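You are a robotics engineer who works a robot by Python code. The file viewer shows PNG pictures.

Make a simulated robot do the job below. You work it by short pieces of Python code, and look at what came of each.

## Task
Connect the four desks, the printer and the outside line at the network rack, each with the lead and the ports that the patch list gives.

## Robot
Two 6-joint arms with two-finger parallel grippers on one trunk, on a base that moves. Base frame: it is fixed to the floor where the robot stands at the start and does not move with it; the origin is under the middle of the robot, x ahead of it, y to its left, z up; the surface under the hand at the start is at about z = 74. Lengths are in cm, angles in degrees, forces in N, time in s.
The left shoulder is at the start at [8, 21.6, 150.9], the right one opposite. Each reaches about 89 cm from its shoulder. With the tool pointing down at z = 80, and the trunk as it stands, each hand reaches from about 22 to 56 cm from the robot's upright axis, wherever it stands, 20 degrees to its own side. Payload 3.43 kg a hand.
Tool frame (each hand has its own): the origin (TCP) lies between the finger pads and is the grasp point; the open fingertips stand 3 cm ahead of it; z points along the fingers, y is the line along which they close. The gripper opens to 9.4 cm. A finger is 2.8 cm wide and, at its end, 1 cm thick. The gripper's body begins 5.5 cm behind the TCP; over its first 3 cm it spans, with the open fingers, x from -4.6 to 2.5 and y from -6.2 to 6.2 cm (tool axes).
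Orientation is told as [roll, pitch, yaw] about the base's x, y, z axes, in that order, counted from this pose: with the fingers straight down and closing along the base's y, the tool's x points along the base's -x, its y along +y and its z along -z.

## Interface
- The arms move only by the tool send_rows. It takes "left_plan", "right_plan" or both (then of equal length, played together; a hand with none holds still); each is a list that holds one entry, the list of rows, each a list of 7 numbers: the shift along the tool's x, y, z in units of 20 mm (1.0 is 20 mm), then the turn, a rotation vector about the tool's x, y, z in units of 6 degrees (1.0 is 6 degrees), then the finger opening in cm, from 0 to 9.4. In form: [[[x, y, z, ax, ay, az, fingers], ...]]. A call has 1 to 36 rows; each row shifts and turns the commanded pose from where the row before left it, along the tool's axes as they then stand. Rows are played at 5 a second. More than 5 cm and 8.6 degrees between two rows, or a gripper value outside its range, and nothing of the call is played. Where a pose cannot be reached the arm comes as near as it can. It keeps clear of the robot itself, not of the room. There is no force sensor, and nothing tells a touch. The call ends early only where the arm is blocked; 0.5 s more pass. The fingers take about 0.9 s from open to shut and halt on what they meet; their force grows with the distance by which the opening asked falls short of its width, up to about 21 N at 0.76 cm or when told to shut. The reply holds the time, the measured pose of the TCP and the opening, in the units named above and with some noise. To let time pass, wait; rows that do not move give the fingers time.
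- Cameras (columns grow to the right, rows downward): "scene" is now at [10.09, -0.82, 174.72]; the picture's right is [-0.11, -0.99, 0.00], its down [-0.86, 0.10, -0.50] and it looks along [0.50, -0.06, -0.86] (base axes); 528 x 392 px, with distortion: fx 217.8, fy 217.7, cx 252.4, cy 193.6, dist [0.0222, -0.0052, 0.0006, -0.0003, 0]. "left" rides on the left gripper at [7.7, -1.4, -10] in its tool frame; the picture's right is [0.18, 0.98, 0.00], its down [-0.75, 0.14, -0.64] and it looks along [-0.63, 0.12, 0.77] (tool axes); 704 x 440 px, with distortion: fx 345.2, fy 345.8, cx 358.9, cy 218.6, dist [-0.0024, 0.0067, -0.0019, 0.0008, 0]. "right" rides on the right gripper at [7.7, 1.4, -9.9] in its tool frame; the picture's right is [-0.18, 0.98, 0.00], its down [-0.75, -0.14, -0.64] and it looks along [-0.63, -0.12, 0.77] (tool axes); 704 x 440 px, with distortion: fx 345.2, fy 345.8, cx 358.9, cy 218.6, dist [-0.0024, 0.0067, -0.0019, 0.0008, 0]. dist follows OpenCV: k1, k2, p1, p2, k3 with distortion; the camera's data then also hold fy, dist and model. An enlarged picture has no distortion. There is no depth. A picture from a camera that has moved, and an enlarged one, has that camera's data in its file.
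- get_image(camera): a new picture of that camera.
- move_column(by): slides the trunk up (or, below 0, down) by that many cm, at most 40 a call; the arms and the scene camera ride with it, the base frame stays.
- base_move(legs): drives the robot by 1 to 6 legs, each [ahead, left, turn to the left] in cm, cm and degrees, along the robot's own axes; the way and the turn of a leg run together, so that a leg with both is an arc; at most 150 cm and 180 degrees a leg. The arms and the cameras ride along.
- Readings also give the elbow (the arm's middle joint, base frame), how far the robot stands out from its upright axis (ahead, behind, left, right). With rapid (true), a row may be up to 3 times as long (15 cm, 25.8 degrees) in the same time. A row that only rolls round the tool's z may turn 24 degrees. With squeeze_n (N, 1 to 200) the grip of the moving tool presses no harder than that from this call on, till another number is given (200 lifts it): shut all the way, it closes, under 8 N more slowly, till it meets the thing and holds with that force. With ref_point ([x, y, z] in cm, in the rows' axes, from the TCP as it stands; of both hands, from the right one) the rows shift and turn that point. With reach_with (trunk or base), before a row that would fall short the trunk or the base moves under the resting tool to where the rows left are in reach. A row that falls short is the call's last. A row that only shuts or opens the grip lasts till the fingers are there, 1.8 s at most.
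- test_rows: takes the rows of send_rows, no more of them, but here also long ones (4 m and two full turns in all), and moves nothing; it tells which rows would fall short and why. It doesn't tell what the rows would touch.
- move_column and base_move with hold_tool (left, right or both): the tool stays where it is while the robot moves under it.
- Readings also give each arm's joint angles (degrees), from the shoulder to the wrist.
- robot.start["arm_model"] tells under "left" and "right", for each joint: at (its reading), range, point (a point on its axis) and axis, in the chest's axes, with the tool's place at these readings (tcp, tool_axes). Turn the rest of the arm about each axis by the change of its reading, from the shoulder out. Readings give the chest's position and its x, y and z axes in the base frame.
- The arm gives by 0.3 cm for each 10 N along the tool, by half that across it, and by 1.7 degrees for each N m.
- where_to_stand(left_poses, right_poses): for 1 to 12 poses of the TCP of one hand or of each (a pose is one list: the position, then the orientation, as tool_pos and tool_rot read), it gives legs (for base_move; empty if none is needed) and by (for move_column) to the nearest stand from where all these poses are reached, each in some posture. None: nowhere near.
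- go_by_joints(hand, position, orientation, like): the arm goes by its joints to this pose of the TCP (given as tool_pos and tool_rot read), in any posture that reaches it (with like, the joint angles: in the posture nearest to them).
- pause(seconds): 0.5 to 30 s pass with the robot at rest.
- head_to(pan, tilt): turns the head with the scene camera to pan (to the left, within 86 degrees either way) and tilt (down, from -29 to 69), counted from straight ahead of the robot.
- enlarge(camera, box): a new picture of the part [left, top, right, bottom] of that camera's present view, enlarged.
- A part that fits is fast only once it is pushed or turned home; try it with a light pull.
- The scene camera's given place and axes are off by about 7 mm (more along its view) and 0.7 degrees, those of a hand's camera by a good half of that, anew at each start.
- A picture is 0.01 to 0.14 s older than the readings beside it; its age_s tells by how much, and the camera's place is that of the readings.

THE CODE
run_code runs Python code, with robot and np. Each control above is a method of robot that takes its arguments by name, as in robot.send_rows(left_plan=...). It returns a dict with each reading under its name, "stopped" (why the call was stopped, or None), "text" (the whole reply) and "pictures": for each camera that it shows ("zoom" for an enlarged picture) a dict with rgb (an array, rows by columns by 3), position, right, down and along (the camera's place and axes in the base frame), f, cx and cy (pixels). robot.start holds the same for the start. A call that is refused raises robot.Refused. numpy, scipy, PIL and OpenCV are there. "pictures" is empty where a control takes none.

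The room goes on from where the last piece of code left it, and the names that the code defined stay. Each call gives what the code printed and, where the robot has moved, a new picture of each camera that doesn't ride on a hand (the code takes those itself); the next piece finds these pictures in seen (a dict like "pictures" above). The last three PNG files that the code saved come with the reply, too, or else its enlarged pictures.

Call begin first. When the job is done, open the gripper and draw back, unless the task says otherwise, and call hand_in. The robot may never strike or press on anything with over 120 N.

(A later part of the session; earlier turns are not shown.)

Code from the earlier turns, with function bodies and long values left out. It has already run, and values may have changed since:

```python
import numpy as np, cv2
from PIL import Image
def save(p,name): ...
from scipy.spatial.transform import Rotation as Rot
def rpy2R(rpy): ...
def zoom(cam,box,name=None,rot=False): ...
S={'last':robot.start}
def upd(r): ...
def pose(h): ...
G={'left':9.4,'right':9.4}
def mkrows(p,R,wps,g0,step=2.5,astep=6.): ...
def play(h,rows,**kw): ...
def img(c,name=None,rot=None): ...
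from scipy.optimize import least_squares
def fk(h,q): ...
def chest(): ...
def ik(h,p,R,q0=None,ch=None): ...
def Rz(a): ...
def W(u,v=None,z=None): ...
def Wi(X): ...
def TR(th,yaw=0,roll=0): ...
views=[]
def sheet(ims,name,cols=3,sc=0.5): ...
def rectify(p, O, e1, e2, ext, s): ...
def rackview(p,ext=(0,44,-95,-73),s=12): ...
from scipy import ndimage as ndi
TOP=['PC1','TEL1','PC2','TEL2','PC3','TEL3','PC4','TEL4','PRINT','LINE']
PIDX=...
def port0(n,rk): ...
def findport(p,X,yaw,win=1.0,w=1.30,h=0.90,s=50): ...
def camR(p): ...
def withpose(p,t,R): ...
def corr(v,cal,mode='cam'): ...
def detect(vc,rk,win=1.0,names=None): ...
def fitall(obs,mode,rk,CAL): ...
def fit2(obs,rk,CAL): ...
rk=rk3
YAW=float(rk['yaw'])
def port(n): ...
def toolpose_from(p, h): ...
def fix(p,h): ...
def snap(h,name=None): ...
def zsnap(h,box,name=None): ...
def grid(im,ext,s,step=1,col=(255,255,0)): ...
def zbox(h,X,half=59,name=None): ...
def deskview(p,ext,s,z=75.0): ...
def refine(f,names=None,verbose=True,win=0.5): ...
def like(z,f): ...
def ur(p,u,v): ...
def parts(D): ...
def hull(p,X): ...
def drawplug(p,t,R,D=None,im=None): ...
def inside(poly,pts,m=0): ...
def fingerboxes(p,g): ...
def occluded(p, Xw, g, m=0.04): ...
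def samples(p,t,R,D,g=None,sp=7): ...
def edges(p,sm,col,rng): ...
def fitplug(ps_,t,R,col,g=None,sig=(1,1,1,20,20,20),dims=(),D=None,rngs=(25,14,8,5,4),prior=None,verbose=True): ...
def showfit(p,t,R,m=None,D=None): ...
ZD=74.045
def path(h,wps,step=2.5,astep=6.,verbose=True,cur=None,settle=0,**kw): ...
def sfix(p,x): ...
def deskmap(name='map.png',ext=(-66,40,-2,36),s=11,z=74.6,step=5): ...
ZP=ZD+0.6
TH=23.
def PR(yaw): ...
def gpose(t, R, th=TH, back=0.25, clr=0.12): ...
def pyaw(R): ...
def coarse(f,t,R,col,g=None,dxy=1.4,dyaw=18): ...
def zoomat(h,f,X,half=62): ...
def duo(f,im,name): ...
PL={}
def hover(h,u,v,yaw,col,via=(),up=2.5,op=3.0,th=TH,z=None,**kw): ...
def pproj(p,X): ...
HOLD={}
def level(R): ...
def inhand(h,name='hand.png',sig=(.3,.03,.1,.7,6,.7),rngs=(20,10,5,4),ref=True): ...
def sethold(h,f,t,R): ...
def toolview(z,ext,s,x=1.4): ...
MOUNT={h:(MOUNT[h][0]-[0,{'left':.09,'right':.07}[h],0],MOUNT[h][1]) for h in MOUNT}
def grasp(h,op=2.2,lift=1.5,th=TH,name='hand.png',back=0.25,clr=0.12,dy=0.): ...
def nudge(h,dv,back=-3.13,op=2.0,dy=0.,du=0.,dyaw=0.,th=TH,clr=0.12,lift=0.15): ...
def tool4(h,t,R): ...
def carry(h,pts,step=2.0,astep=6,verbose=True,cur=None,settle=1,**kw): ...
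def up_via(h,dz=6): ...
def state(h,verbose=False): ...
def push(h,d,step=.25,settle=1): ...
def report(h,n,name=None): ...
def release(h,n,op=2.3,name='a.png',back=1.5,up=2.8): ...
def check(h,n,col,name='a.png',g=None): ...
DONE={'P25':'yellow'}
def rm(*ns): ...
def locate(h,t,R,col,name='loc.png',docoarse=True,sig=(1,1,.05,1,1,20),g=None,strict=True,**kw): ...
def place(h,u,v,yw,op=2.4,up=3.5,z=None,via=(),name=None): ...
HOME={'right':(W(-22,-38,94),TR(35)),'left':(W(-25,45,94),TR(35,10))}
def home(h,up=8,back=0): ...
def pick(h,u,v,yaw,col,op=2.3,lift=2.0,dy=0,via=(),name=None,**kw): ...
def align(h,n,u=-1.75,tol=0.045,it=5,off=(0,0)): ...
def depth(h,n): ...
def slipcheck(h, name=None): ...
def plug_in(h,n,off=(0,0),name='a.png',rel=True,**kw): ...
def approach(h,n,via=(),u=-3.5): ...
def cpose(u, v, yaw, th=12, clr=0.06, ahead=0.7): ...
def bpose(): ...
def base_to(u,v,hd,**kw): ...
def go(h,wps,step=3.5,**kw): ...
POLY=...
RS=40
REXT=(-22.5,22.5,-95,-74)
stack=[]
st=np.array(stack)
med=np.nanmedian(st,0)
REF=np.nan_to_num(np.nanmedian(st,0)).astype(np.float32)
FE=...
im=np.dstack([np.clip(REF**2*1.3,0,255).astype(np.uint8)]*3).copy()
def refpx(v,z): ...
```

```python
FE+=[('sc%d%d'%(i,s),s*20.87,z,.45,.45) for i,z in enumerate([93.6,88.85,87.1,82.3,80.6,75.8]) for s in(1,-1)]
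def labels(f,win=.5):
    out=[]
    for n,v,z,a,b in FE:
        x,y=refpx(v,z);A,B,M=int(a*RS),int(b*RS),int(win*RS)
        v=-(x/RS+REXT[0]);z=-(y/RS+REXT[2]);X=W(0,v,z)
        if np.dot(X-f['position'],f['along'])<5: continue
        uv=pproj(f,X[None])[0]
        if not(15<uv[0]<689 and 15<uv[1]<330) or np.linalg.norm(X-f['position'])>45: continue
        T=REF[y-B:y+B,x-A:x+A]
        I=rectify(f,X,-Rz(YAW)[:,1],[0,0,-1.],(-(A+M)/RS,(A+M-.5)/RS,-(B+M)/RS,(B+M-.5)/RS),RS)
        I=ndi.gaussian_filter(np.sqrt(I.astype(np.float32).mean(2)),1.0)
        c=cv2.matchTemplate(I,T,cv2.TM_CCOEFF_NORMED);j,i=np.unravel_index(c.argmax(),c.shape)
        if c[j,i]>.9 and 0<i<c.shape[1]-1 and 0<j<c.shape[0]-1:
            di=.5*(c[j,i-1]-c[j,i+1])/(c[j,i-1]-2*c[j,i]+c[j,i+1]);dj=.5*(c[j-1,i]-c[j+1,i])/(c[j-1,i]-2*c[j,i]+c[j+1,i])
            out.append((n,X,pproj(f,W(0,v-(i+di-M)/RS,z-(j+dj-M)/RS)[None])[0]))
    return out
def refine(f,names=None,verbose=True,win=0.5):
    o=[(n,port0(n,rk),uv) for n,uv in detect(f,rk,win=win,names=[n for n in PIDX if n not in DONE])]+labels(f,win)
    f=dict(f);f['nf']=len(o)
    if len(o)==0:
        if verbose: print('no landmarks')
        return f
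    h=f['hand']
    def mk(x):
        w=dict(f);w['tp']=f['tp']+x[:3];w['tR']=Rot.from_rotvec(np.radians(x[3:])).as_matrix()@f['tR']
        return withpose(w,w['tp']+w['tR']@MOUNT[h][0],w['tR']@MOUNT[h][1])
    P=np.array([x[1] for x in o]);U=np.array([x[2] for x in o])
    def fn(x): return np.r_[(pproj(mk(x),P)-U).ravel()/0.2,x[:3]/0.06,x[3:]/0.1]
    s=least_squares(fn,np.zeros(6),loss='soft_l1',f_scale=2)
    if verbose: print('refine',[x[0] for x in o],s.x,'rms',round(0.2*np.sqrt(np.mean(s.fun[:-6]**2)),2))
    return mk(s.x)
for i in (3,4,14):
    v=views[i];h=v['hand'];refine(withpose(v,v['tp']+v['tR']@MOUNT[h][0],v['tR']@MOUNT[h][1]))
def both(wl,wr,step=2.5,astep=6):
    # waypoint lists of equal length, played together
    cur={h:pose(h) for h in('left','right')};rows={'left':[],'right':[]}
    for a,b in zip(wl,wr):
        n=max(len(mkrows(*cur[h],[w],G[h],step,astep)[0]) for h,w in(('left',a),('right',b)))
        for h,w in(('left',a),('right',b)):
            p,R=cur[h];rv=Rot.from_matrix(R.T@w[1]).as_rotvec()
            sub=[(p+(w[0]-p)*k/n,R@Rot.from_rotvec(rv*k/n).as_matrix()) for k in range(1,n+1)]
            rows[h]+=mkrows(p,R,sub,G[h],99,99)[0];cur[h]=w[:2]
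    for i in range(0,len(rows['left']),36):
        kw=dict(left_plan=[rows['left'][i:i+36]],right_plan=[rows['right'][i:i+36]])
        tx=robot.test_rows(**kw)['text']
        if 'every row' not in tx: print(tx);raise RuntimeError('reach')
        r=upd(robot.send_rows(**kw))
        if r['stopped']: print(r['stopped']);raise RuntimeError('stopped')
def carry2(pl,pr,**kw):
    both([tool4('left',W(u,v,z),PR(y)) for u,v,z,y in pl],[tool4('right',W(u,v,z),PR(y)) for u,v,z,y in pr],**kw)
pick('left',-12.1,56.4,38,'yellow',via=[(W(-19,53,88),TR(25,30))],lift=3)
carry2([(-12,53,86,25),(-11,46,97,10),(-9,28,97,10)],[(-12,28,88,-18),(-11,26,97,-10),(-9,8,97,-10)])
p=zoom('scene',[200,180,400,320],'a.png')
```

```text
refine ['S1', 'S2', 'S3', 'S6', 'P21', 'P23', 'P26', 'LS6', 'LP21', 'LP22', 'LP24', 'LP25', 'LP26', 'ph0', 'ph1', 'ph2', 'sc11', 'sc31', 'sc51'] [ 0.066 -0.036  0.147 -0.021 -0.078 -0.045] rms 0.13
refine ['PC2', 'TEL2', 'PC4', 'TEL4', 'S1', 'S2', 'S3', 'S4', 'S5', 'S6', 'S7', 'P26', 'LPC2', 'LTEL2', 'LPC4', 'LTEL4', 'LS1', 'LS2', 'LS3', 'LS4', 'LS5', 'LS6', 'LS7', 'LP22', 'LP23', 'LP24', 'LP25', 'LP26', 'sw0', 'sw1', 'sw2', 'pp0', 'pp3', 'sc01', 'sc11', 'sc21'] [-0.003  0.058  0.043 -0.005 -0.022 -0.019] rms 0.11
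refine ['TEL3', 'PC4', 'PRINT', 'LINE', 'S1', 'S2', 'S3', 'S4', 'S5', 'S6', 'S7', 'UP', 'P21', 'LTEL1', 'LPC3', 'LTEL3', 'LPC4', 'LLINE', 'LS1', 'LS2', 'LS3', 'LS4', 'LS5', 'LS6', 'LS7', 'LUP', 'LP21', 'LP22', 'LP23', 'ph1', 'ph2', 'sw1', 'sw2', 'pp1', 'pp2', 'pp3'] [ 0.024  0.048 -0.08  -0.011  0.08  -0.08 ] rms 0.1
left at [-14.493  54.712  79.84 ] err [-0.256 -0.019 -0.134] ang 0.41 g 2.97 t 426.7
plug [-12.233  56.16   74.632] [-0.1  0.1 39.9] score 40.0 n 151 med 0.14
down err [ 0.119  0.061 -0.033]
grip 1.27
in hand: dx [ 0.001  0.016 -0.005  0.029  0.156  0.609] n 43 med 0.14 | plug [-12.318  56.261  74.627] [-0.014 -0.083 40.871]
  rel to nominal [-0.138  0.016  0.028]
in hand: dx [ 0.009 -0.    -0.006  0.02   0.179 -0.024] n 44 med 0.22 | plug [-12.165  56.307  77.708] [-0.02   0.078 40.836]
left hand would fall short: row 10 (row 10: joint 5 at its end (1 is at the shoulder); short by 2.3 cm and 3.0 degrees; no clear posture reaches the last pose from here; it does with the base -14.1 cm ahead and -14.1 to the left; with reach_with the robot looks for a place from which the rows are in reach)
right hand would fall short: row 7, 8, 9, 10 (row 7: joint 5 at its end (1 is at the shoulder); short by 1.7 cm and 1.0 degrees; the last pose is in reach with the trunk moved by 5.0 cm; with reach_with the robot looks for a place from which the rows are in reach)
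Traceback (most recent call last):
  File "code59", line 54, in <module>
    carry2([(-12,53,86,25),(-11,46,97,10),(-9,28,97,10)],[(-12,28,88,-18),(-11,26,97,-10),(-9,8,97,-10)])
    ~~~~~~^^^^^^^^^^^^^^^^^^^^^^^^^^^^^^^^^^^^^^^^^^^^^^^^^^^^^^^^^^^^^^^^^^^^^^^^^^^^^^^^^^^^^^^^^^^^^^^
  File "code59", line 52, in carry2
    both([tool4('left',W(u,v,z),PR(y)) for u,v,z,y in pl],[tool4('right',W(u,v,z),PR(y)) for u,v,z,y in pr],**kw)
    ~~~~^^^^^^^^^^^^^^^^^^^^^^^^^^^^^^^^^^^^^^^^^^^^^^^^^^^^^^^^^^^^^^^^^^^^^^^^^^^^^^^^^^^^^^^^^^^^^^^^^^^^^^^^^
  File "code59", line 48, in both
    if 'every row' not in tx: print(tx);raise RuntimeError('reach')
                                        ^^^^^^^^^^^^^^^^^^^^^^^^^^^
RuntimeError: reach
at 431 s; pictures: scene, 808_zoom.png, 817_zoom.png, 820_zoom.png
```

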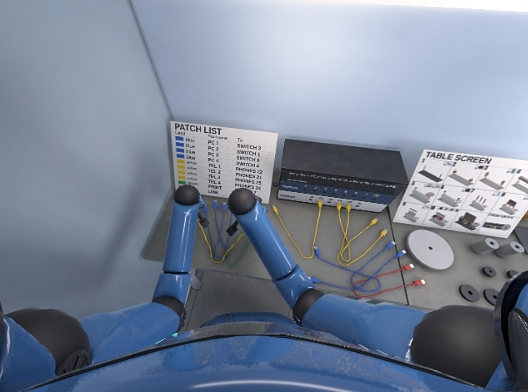

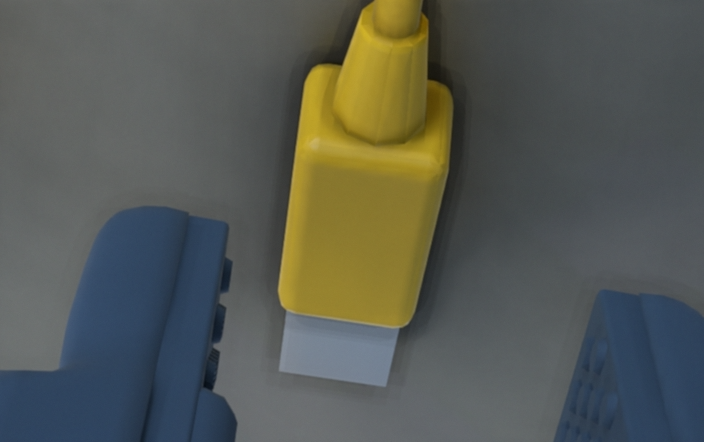

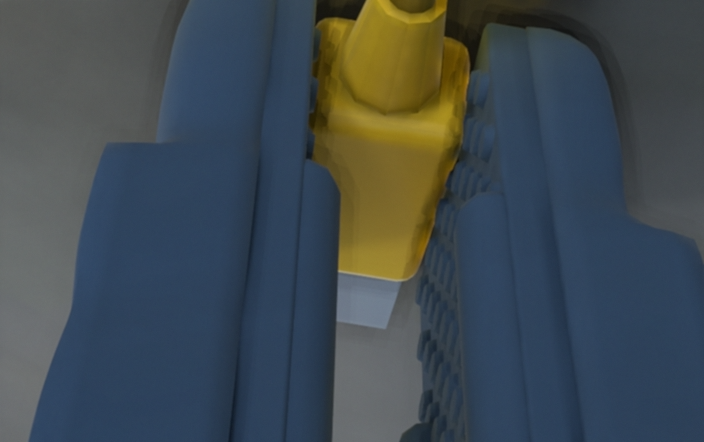

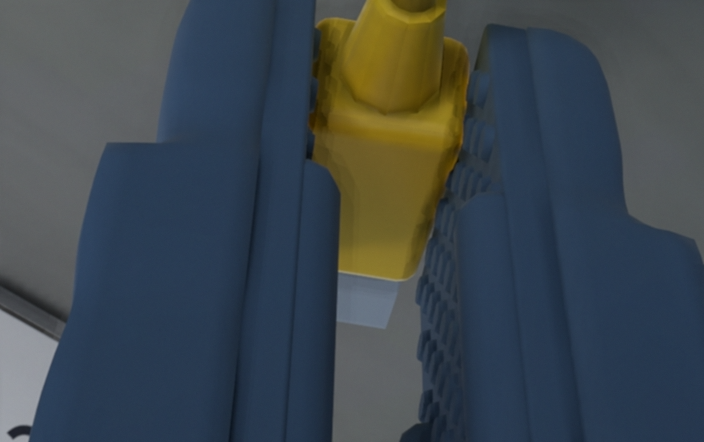

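```python
carry2([(-12,53,82,25)],[(-12,29,83,-18)])
r=upd(robot.move_column(by=8))
carry2([(-11,47,96,10),(-9,28,96,10)],[(-11,27,96,-10),(-9,8,96,-10)])
p=zoom('scene',[160,170,400,320],'a.png')
```

```text
at 436 s; pictures: scene, a.png
```

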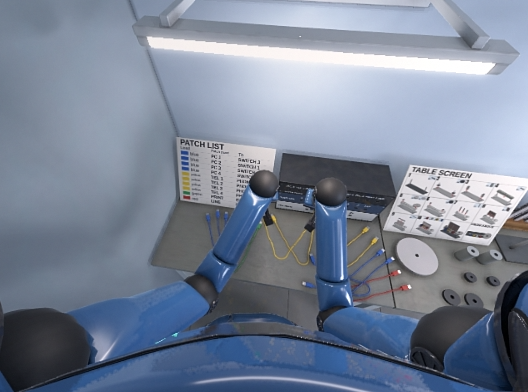

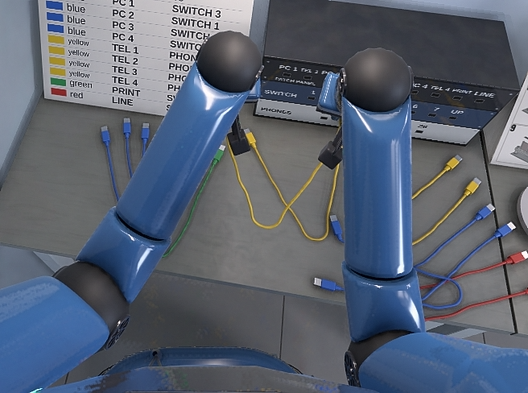

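```python
def plug_in(h,n,off=(0,0),name='a.png',rel=True,**kw):
    f,t,R,z,info=slipcheck(h);x=info['x']
    print('landmarks',f['nf'])
    if abs(x[4])>2.0 or np.abs(x[:3]).max()>.12 or info['n']<20 or f['nf']<2:
        duo(f,showfit(z,t,R,info['M'][0]),name);raise RuntimeError('check hold')
    f,t,R=align(h,n,off=off);cmd=Wi(t)[0]
    push(h,-0.8-cmd);cmd=-0.8;d=depth(h,n);print('entered',d)
    if d[0]<-1.1:
        report(h,n,name);push(h,-1.0);raise RuntimeError('blocked at the mouth')
    push(h,0.4-cmd);cmd=0.4;d=depth(h,n);print('pushed',d)
    while d[0]<-0.08 and cmd<0.8:
        push(h,0.15);cmd+=.15;d=depth(h,n);print('pushed more',d)
    push(h,-0.22-cmd);d2=depth(h,n);print('pulled',d2)
    push(h,0.27)
    if d2[0]<min(d[0],0)-0.06 or d2[0]<-.15: report(h,n,name);raise RuntimeError('not latched')
    DONE[n]=HOLD[h]['col']
    if rel: release(h,n,name=name,**kw)
import io,contextlib
def quiet(fn,*a,**k):
    b=io.StringIO()
    try:
        with contextlib.redirect_stdout(b): return fn(*a,**k)
    except Exception:
        print(b.getvalue());raise
def pick(h,u,v,yaw,col,op=2.3,lift=2.0,dy=0,via=(),name=None,**kw):
    t,R=quiet(hover,h,u,v,yaw,col,via=via,name=None,**kw)
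    quiet(grasp,h,op=op,lift=lift,dy=dy,name=name or 'hand.png')
    H=HOLD[h];Rt=rpy2R([0,-TH,0]);p0,_=gpose(np.zeros(3),np.eye(3))
    print('picked',col,Wi(t),round(pyaw(R)[2],1),'grip',S['last'][h+'_grip_width'],'offset',Rt@H['t']+p0,Rot.from_matrix(Rt@H['R']).as_euler('xyz',degrees=True).round(1))
    if not name: rm('hand.png')
carry2([(-8,27,86,15)],[(-4.5,7.6,82,0)])
approach('right','P21')
plug_in('right','P21')
p,R=pose('right');go('right',[(p+Rz(YAW)@[-4,0,8],R),(W(-18,-14,96),TR(35))])
place('left',-4.2,17.3,18,via=[(-6,20,81,18)])
p,R=pose('left');go('left',[(p+Rz(YAW)@[-3,0,8],R),(W(-22,52,97),TR(35,10))])
deskmap(ext=(-58,30,-2,38),s=11)
```

```text
in hand: dx [ 0.001  0.001  0.002 -0.007 -0.103  0.009] n 40 med 0.08 | plug [-3.375  7.604 77.456] [ 0.268  0.003 -0.229]
landmarks 12
aligned 3 [ 0.05  -0.013  0.024] [-0.15 -0.29  0.24]
entered [-0.973 -0.036 -0.052]
pushed [-0.019  0.007 -0.032]
pulled [-0.018  0.009 -0.038]
P21 seated: shoulder [-0.009  0.007  0.003] [ 0.  -2.1  0.4] n 100 med 0.22
plug [-3.877 17.636 74.672] [-0.4 -0.  17.5] score 40.0 n 147 med 0.2
at 460 s; pictures: scene, a.png, map.png
```

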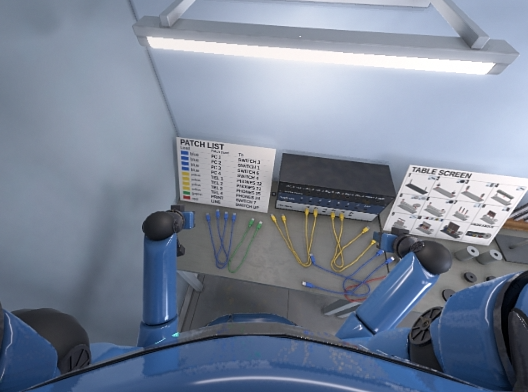

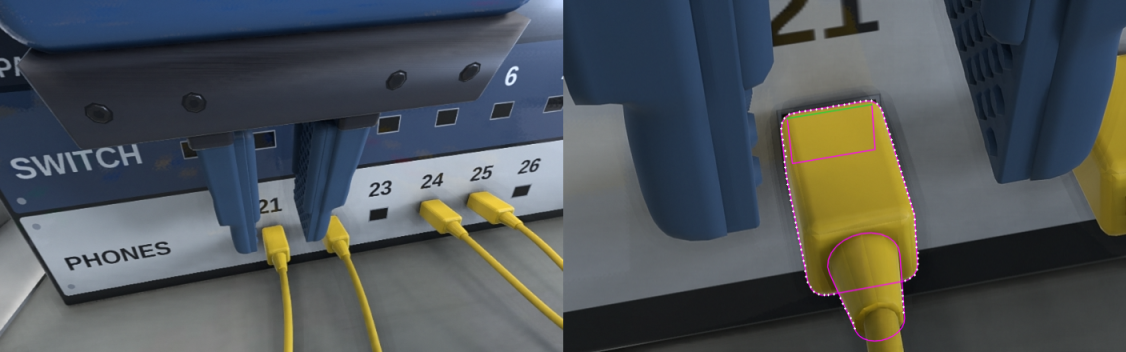

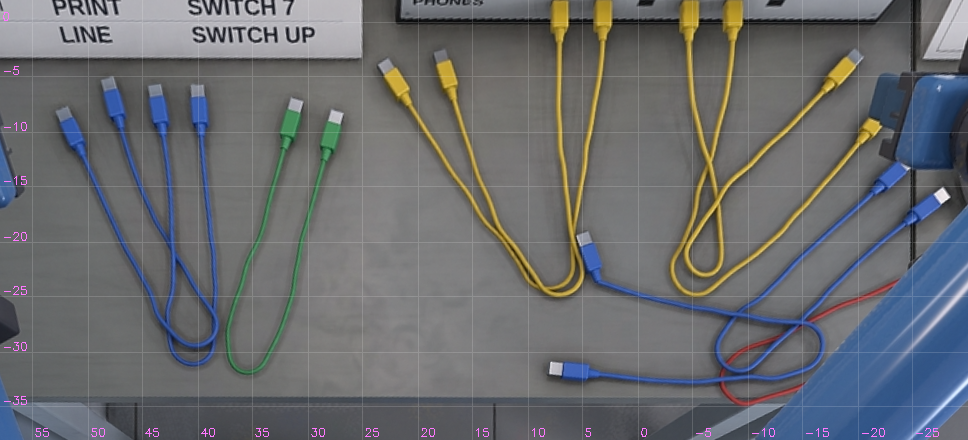

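```python
pick('right',-31.5,7.0,84,'blue',via=[(W(-26,-2,90),TR(25,40))],lift=2.5)
place('right',-24,24.5,68,via=[(-30,10,79,82),(-25,22,79,70)])
p,R=pose('right');go('right',[(p+[0,0,8],R),(W(-22,2,94),TR(30,20)),(W(-18,-14,96),TR(35))])
deskmap(ext=(-40,30,-2,38),s=11)
```

```text
right hand would fall short: row 1, 2, 3 (row 1: the arm would meet the robot's body; short by 9.5 cm and 25.0 degrees; no clear posture reaches the last pose from here; it does with the base -7.1 cm ahead and 7.1 to the left; it does with the tool turned by [-10.0, -10.0, -4.0] degrees about the base axes; with reach_with the robot looks for a place from which the rows are in reach)

Traceback (most recent call last):
  File "code62", line 2, in <module>
    pick('right',-31.5,7.0,84,'blue',via=[(W(-26,-2,90),TR(25,40))],lift=2.5)
    ~~~~^^^^^^^^^^^^^^^^^^^^^^^^^^^^^^^^^^^^^^^^^^^^^^^^^^^^^^^^^^^^^^^^^^^^^
  File "code61", line 27, in pick
    t,R=quiet(hover,h,u,v,yaw,col,via=via,name=None,**kw)
        ~~~~~^^^^^^^^^^^^^^^^^^^^^^^^^^^^^^^^^^^^^^^^^^^^
  File "code61", line 23, in quiet
    with contextlib.redirect_stdout(b): return fn(*a,**k)
                                               ~~^^^^^^^^
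  File "code26", line 52, in hover
    if 'every row' not in tx: print(tx);raise RuntimeError('reach')
                                        ^^^^^^^^^^^^^^^^^^^^^^^^^^^
RuntimeError: reach
at 460 s; pictures: scene
```

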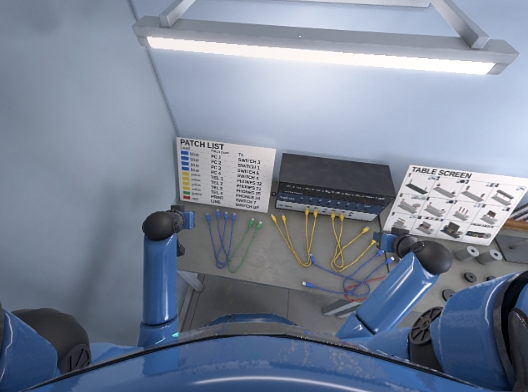

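```python
base_to(-64.5,4,0)
print(Wi(pose('left')[0]),Wi(pose('right')[0]))
r=upd(robot.move_column(by=-4));print(S['last']['chest position'])
go('left',[HOME['left']])
pick('right',-31.5,7.0,84,'blue',via=[(W(-26,-2,90),TR(25,40))],lift=2.5)
place('right',-24,24.5,68,via=[(-30,10,79,82),(-25,22,79,70)])
p,R=pose('right');go('right',[(p+[0,0,8],R),(W(-22,2,94),TR(30,20)),HOME['right']])
deskmap(ext=(-40,35,-2,38),s=11)
```

```text
base (array([-64.642,   4.155]), 0.2074033609093382) None []
[-18.845  26.146  96.99 ] [-25.787 -39.401  95.8  ]
[13.06, -27.71, 133.0]
picked blue [-31.53    6.756  74.622] 84.1 grip 1.3 offset [-0.095 -0.02   0.014] [-0.   0.  -0.2]
plug [-23.768  24.145  74.579] [-0.2 -0.2 49.6] score 37.8 n 156 med 0.17
at 486 s; pictures: scene, map.png
```

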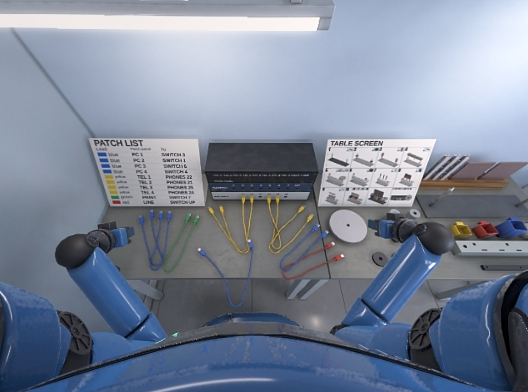

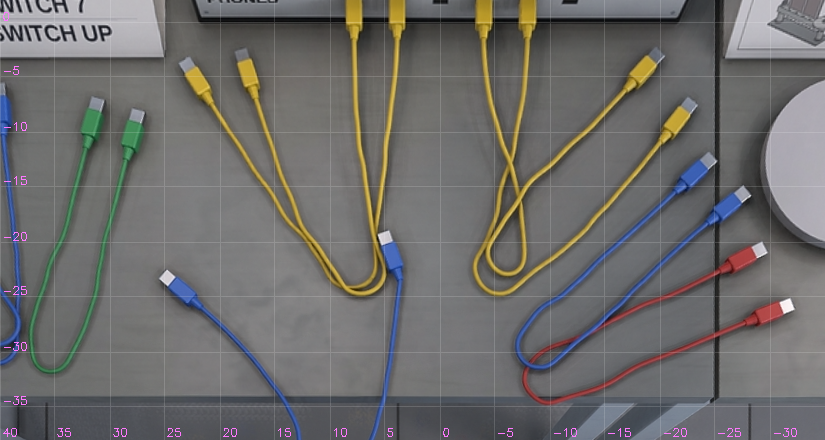

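```python
t,R=hover('right',-20.3,4.8,20,'blue',via=[(W(-22,-8,90),TR(25,10))],up=3.5,op=4.0,name='a.png',strict=False)
f=PL['right']['f'];ext=(-10,0,17,29)
Image.fromarray(grid(deskview(f,ext,40,ZD+.3),ext,40,1)).save('b.png')
```

```text
right at [-22.774   3.86   80.78 ] err [ 0.073 -0.013 -0.194] ang 0.34 g 3.98 t 490.9
plug [-20.28    4.628  74.639] [ 0.1 -0.  19.8] score 40.0 n 153 med 0.17
at 491 s; pictures: scene, a.png, b.png
```

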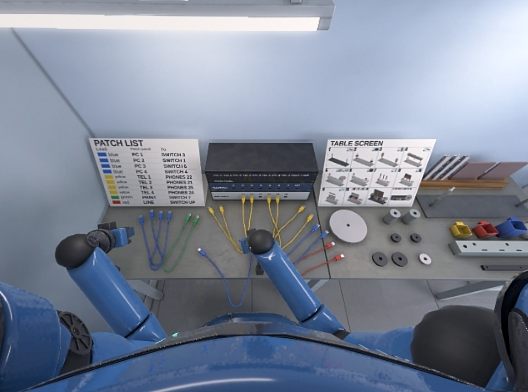

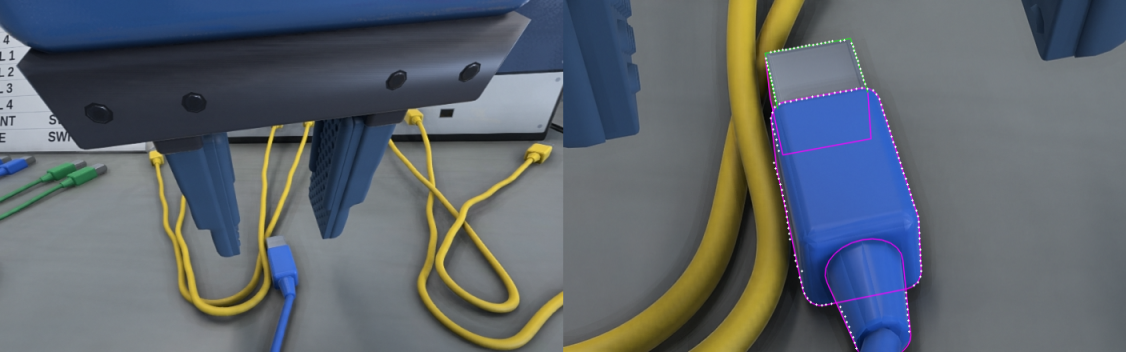

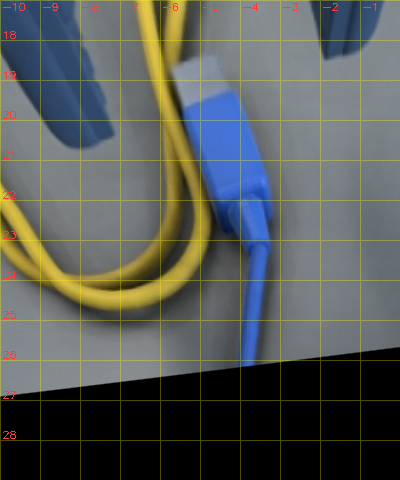

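```python
def cable_move(h,u,v,yaw,du,dv,dyaw=0,op=1.6,th=12,lift=.4,ahead=1.0,clr=.08):
    p,Rt=cpose(u,v,yaw,th=th,ahead=ahead,clr=clr)
    go(h,[(p+[0,0,2],Rt,op)],step=2,settle=3);f=refine(snap(h),verbose=False)
    path(h,[(p,Rt,op)],cur=(f['tp'],f['tR']),step=.7,settle=1)
    r=play(h,[[0,0,0,0,0,0,0.]]);print('grip',r[h+'_grip_width'])
    q=p+Rz(YAW)@[du,dv,0];Rq=Rz(dyaw)@Rt
    path(h,[(p+[0,0,lift],Rt),(q+[0,0,lift],Rq),(q+[0,0,.1],Rq)],step=.8,verbose=False)
    play(h,[[0,0,0,0,0,0,op]]);play(h,[[0,0,0,0,0,0,op]])
    path(h,[(q+[0,0,3],Rq)],step=1.5,verbose=False)
cable_move('right',-26.6,3.85,-3,1.0,-3.3,dyaw=-8)
t,R=hover('right',-19.2,0.6,10,'blue',up=3.5,op=4.0,name='a.png',strict=False,dxy=2)
```

```text
right at [-26.756   3.886  77.46 ] err [0.098 0.023 0.109] ang 0.39 g 1.59 t 493.5
grip 0.31
right at [-22.014   0.026  80.9  ] err [-0.144 -0.103 -0.074] ang 0.22 g 4.04 t 499.5
plug [-20.59    2.721  74.65 ] [12.7 -0.7 31.7] score 16.1 n 53 med 1.09
at 500 s; pictures: scene, a.png
```

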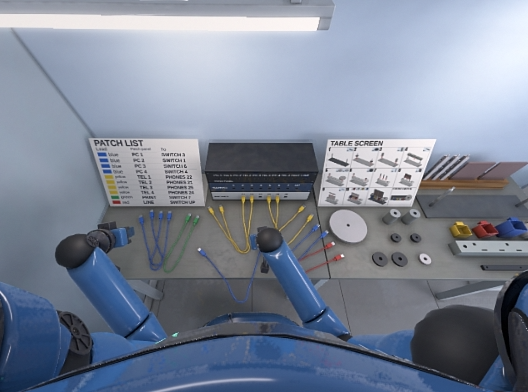

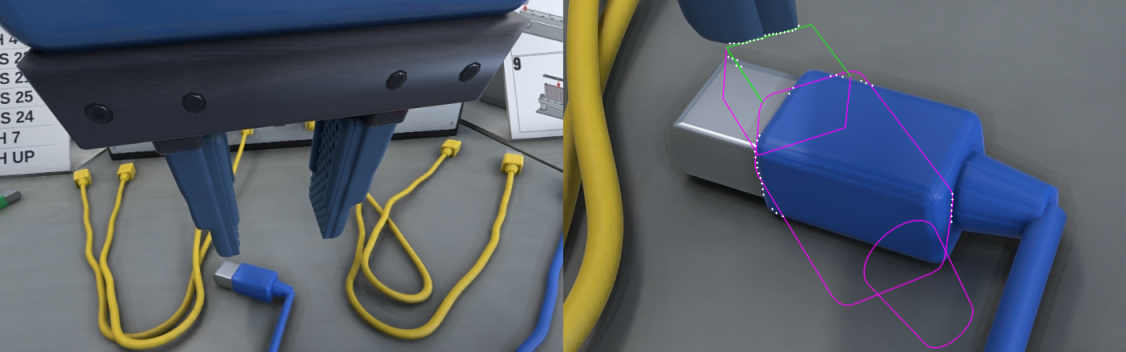

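```python
t,R=locate('right',W(-20.5,3.3,ZP),PR(65),'blue',name=None,strict=False,dyaw=21)
t,R=hover('right',*Wi(t)[:2],pyaw(R)[2],'blue',name='a.png')
```

```text
plug [-20.811   2.971  74.564] [ 3.8 -0.5 67.1] score 39.0 n 185 med 0.38
right at [-21.721   0.562  79.75 ] err [ 0.144  0.089 -0.224] ang 0.1 g 3.01 t 502.1
plug [-20.857   3.019  74.631] [ 0.  -0.1 66.9] score 39.2 n 152 med 0.1
at 502 s; pictures: scene, a.png
```

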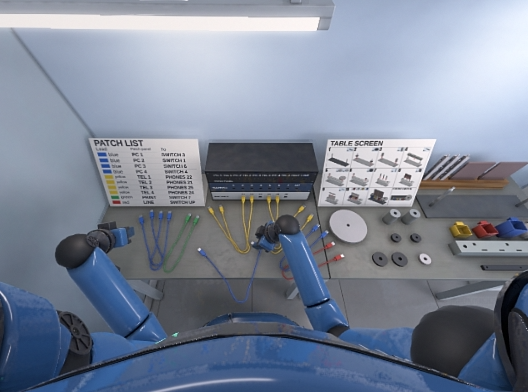

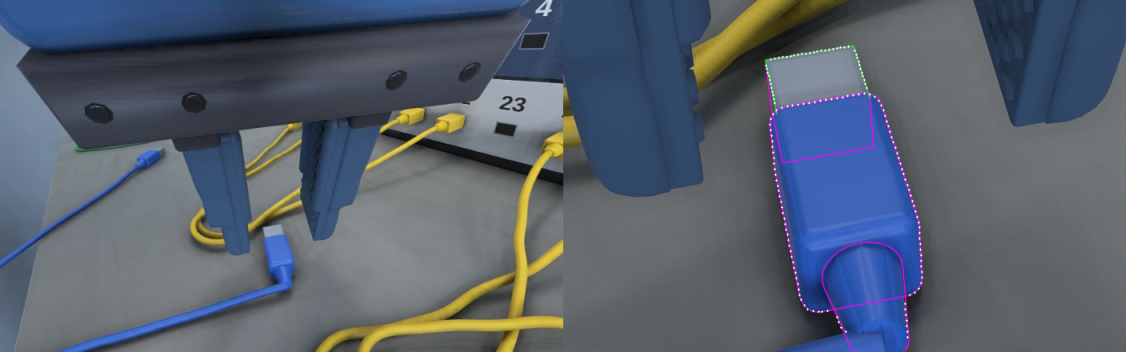

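```python
quiet(grasp,'right',op=2.2,lift=3,back=0.2);rm('hand.png');print(S['last']['right_grip_width'])
approach('right','S3',via=[(-19,3,81,30),(-10,3.8,85,0)])
plug_in('right','S3')
def leave(h,back=3,up=8,to=None):
    p,R=pose(h);go(h,[(p+Rz(YAW)@[-back,0,up],R),to or HOME[h]])
leave('right')
deskmap(ext=(-40,35,-2,38),s=11)
```

```text
1.3
in hand: dx [-0.004 -0.    -0.    -0.018 -0.006  0.006] n 39 med 0.16 | plug [-3.662  3.574 83.835] [ 0.022  0.034 -0.123]
landmarks 26
aligned 3 [0.141 0.032 0.024] [ 0.03  0.05 -0.17]
entered [-0.921  0.009  0.057]
pushed [0.    0.014 0.061]
pulled [0.001 0.015 0.05 ]
S3 seated: shoulder [ 0.044 -0.     0.005] [-0.   0.   0.1] n 99 med 0.3
at 523 s; pictures: scene, a.png, map.png
```

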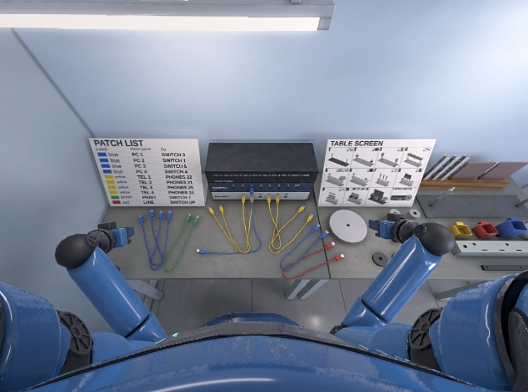

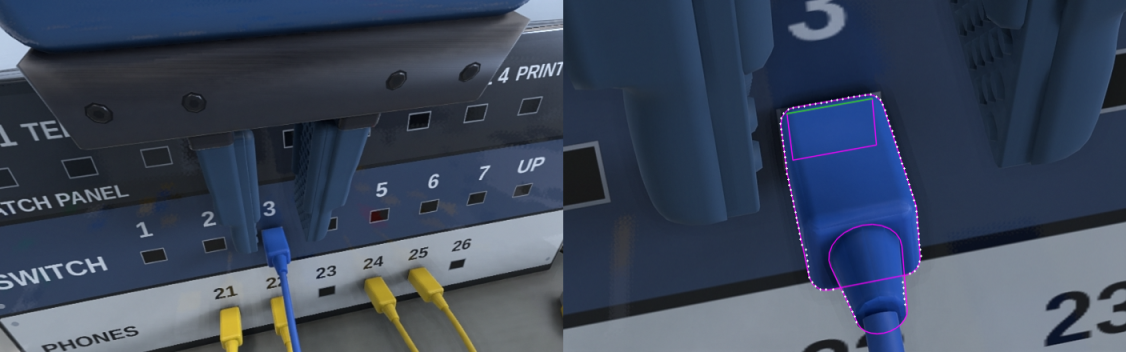

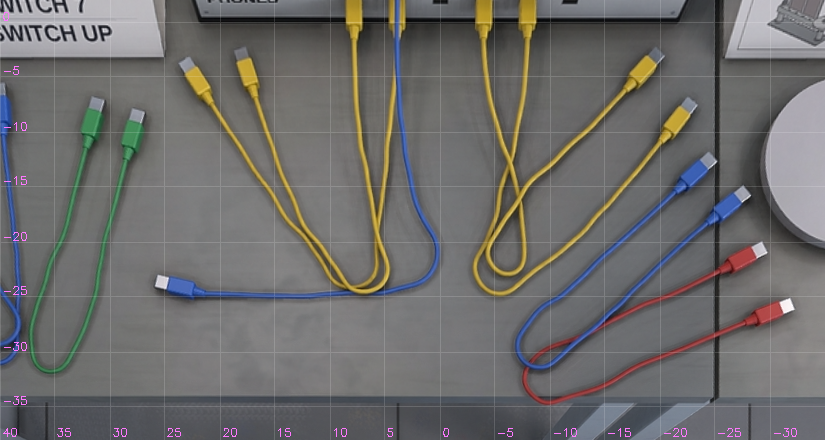

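```python
pick('right',-13.2,-23.9,-48,'blue',via=[(W(-18,-24,88),TR(25,-30))],lift=3)
approach('right','S4',via=[(-13,-21,84,-35),(-10,-8,87,-10),(-7,0,85,0)])
plug_in('right','S4')
leave('right')
deskmap(ext=(-40,35,-2,38),s=11)
```

```text
picked blue [-13.188 -23.899  74.677] -47.6 grip 1.3 offset [-0.099 -0.024 -0.043] [ 0.   0.4 -0.3]
in hand: dx [ 0.002 -0.003  0.003 -0.005 -0.043 -0.057] n 40 med 0.21 | plug [-3.582 -0.014 83.984] [ 0.063 -0.078  0.049]
landmarks 23
aligned 1 [ 0.086 -0.008 -0.007] [0.06 0.07 0.06]
entered [-0.955  0.013 -0.001]
pushed [-0.073 -0.003  0.013]
pulled [-0.062 -0.001  0.005]
S4 seated: shoulder [-0.079 -0.003  0.055] [-0.3 -0.1 -0. ] n 98 med 0.17
at 545 s; pictures: scene, a.png, map.png
```

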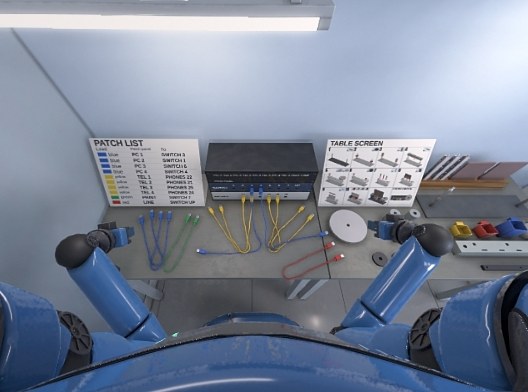

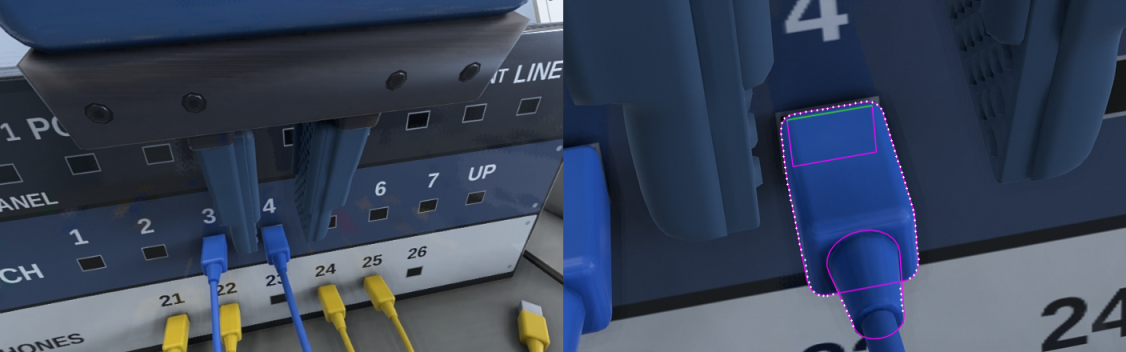

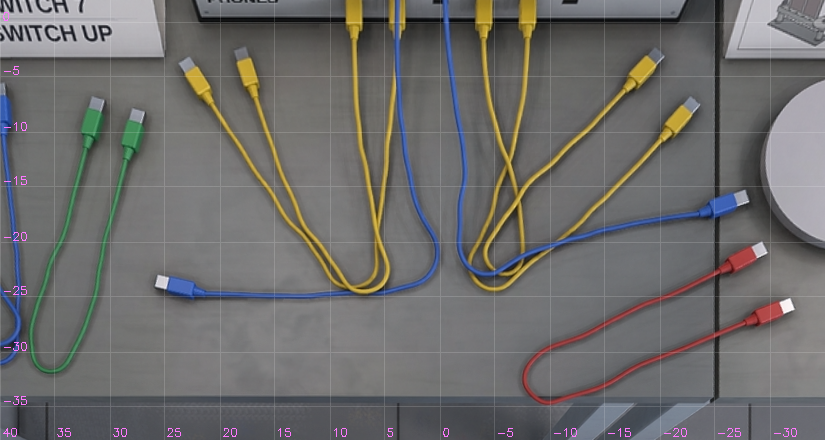

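```python
go('left',[(W(-22,41,82),TR(15,0),7)],settle=3)
f=snap('left');z=zoomat('left',f,W(-25,41,74.3),half=190);save(dict(rgb=z['rgb'][::-1,::-1]),'a.png')
```

```text
at 547 s; pictures: scene, a.png
```

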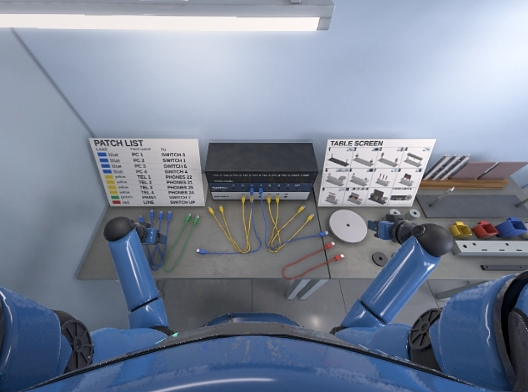

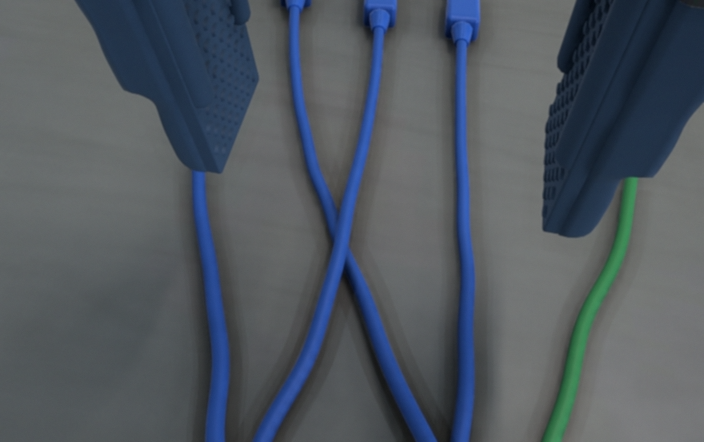

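```python
go('left',[(W(-27.5,41,81),TR(12,0),9)],settle=3)
f=snap('left');z=zoomat('left',f,W(-28,40.5,74.3),half=130);save(dict(rgb=z['rgb'][::-1,::-1]),'a.png')
```

```text
at 548 s; pictures: scene, a.png
```

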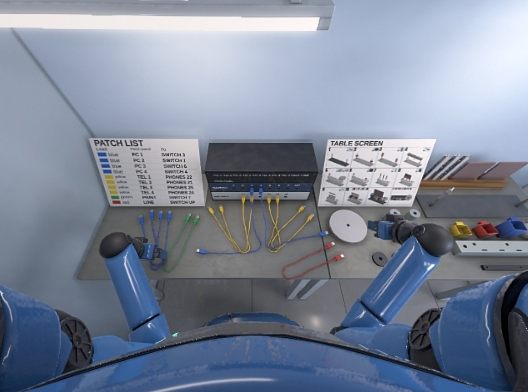

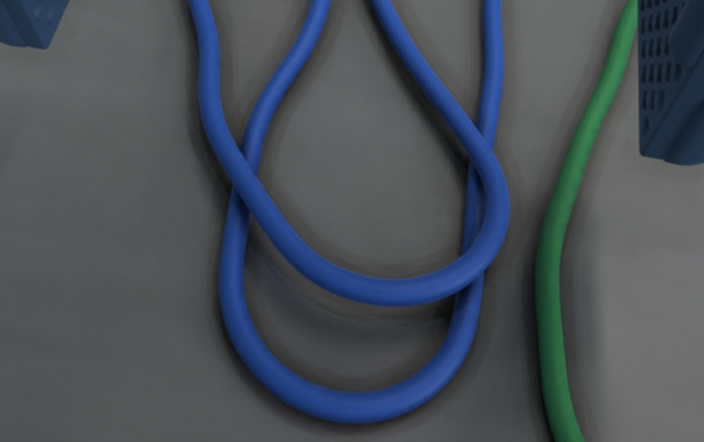

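```python
pick('left',-9.45,51.66,25,'blue',via=[(W(-22,45,84),TR(23,10),3)],lift=1.5)
place('left',-12.5,57,35)
pick('left',-6.9,43.5,3,'blue',via=[up_via('left',1)],lift=3)
place('left',-9.5,52,25,via=[(-7.5,46,78.5,10),(-9,51,78,22)])
pick('left',-6.6,47.7,15,'blue',via=[up_via('left',1)],lift=3,dyaw=30)
place('left',-15,25,-8,via=[(-7,44,81,5),(-10,32,81,-10),(-14,26,78,-10)])
leave('left')
deskmap(ext=(-66,5,-2,38),s=11)
```

```text
picked blue [-9.244 51.62  74.599] 24.1 grip 1.3 offset [ 0.071  0.006 -0.001] [ 0.1 -0.2 -0. ]
plug [-12.613  57.01   74.655] [-0.4 -0.1 36.2] score 40.0 n 151 med 0.22
picked blue [-7.095 43.607 74.658] 8.9 grip 1.26 offset [ 0.095 -0.01  -0.014] [-0.1 -1.  -0.5]
plug [-9.546 51.951 74.741] [-0.4 -0.1 26.5] score 40.0 n 152 med 0.2
picked blue [-6.613 47.808 74.644] 16.7 grip 1.29 offset [ 0.083 -0.002  0.036] [-0.1 -0.1  0.1]
plug [-15.269  24.412  74.687] [ -0.2   1.7 -38.5] score 26.0 n 132 med 0.21
at 585 s; pictures: scene, map.png
```

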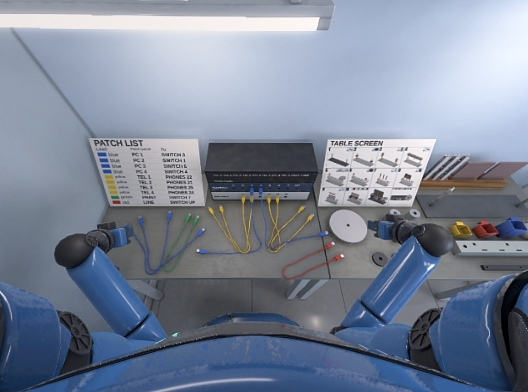

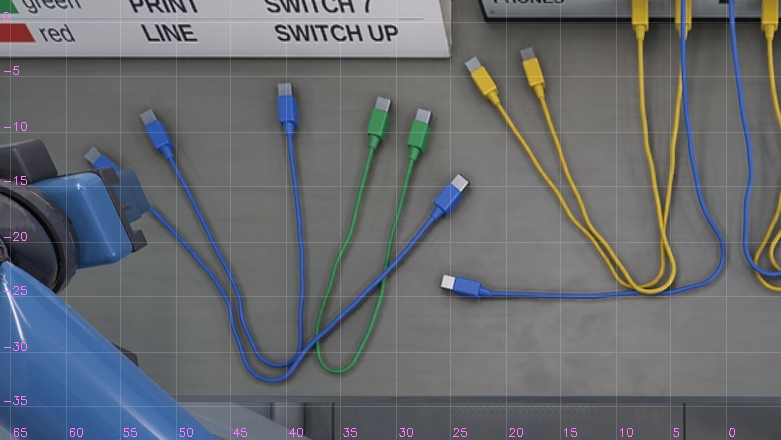

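```python
go('left',[(W(-20,52,92),TR(33,20))])
r=upd(robot.move_column(by=-6))
pick('right',-15.27,24.4,-38,'blue',via=[(W(-22,0,92),TR(30,-10)),(W(-19,24,86),TR(25,-30))],lift=3)
pick('left',-12.6,57.0,36,'blue',lift=3)
carry2([(-12,52,82,25)],[(-14,25,82,-25)])
r=upd(robot.move_column(by=10))
carry2([(-11,45,98,10),(-9,30,99,10)],[(-11,24,98,-10),(-9,10,99,-10)])
p=zoom('scene',[120,170,360,320],'a.png')
```

```text
picked blue [-15.327  24.483  74.646] -39.3 grip 1.32 offset [ 0.059 -0.014  0.009] [-0.   1.3 -0.3]
picked blue [-12.853  56.806  74.67 ] 47.3 grip 1.26 offset [-0.115 -0.009 -0.061] [ 0.   0.2 -0.4]
at 609 s; pictures: scene, a.png
```

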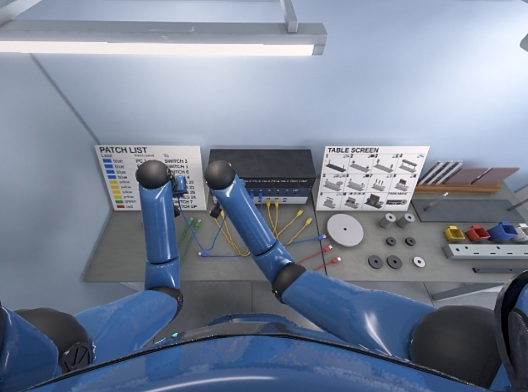

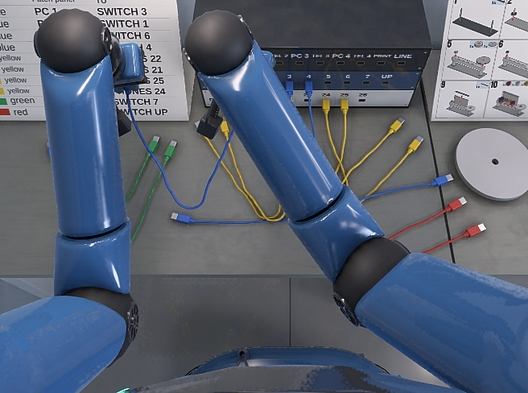

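```python
carry2([(-12,12,100,10),(-10,11,94,10)],[(-12,-7.6,100,-5),(-6,-7.6,88,0)])
approach('right','S6')
plug_in('right','S6')
leave('right',back=3,up=7)
approach('left','PC3',via=[(-7,3,92,0)])
plug_in('left','PC3',name='b.png')
```

```text
in hand: dx [ 0.002 -0.003  0.001  0.006 -0.012 -0.049] n 37 med 0.21 | plug [-3.587 -7.417 83.998] [ 0.172 -0.093 -0.169]
landmarks 16
aligned 1 [-0.071  0.027  0.029] [ 0.22 -0.1  -0.13]
entered [-0.9    0.014  0.072]
pushed [-0.035  0.018  0.076]
pulled [-0.038  0.018  0.067]
S6 seated: shoulder [-0.037  0.01   0.066] [-0.   0.8 -0.1] n 96 med 0.23
in hand: dx [0.004 0.012 0.006 0.    0.003 0.434] n 39 med 0.07 | plug [-3.698  1.858 90.587] [0.079 0.059 0.191]
landmarks 39
aligned 1 [ 0.145  0.018 -0.014] [ 0.11  0.14 -0.23]
entered [-0.905 -0.013 -0.068]
pushed [-0.053 -0.001 -0.049]
pulled [-0.033  0.001 -0.055]
PC3 seated: shoulder [-0.171  0.012  0.098] [-0.4 -0.   0.5] n 98 med 0.28
at 635 s; pictures: scene, a.png, b.png
```

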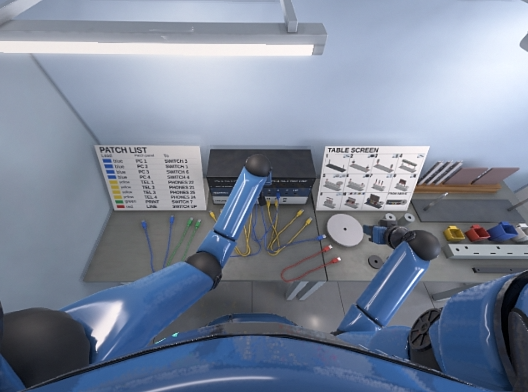

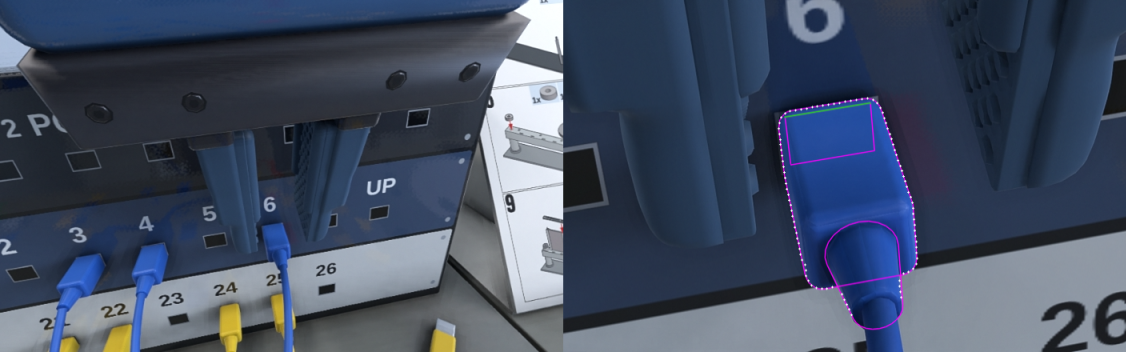

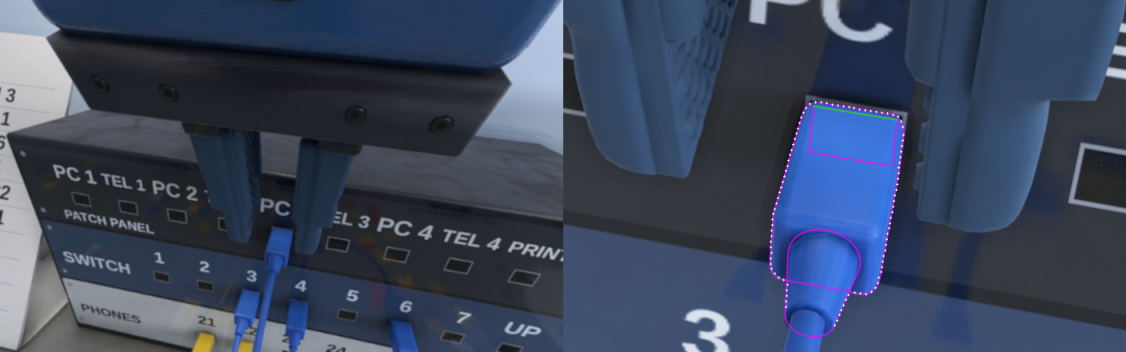

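```python
leave('left',back=3,up=4)
deskmap(ext=(-55,35,-6,38),s=11)
```

```text
at 639 s; pictures: scene, map.png
```

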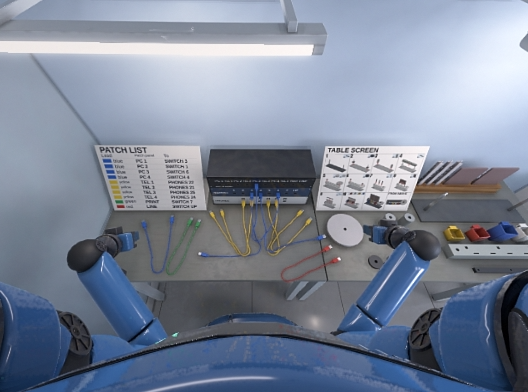

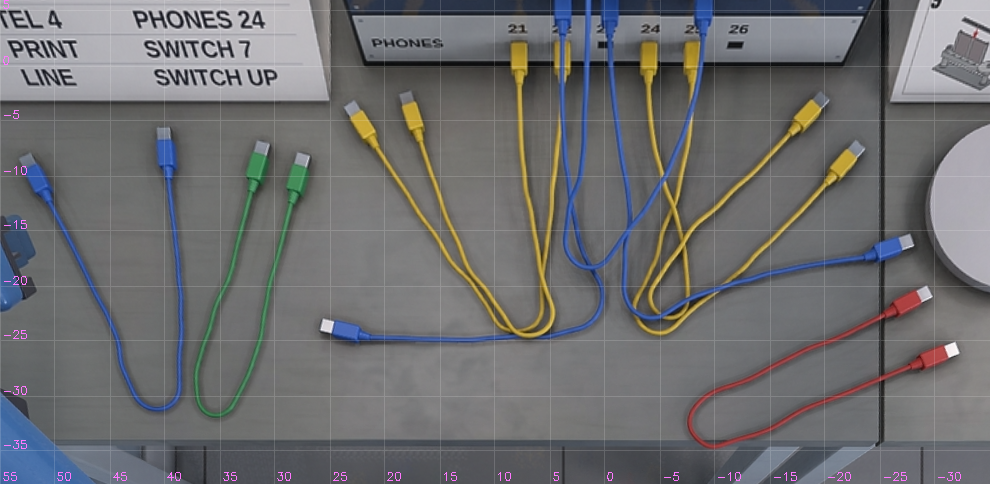

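```python
pick('right',-16.2,-26.6,-75,'blue',via=[(W(-19,-28,88),TR(25,-45))],lift=3)
approach('right','PC4',via=[(-16,-23,84,-55),(-13,-14,93,-25),(-8,-6,92.5,0)])
plug_in('right','PC4')
leave('right',back=3,up=4)
deskmap(ext=(-30,35,-12,36),s=12)
```

```text
picked blue [-16.186 -26.75   74.558] -71.2 grip 1.28 offset [-0.208 -0.003  0.199] [-0.1  1.6 -0.5]
in hand: dx [ 0.037 -0.004 -0.     0.024 -1.003 -0.053] n 39 med 0.35 | plug [-3.489 -5.616 90.612] [-0.084 -0.942 -0.021]
landmarks 31
aligned 2 [-0.038 -0.023 -0.034] [-0.12  0.04  0.02]
entered [-0.888  0.028 -0.025]
pushed [-0.176  0.032  0.012]
pushed more [-0.171  0.03   0.015]
pushed more [-0.161  0.032  0.019]
pushed more [-0.152  0.028  0.022]
pulled [-0.167  0.025  0.007]
  shoulder [-0.173  0.024  0.009] ang [-0.13  0.29 -0.02] g 1.28
Traceback (most recent call last):
  File "code75", line 4, in <module>
    plug_in('right','PC4')
    ~~~~~~~^^^^^^^^^^^^^^^
  File "code61", line 16, in plug_in
    if d2[0]<min(d[0],0)-0.06 or d2[0]<-.15: report(h,n,name);raise RuntimeError('not latched')
                                                              ^^^^^^^^^^^^^^^^^^^^^^^^^^^^^^^^^
RuntimeError: not latched
at 658 s; pictures: scene, a.png
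```

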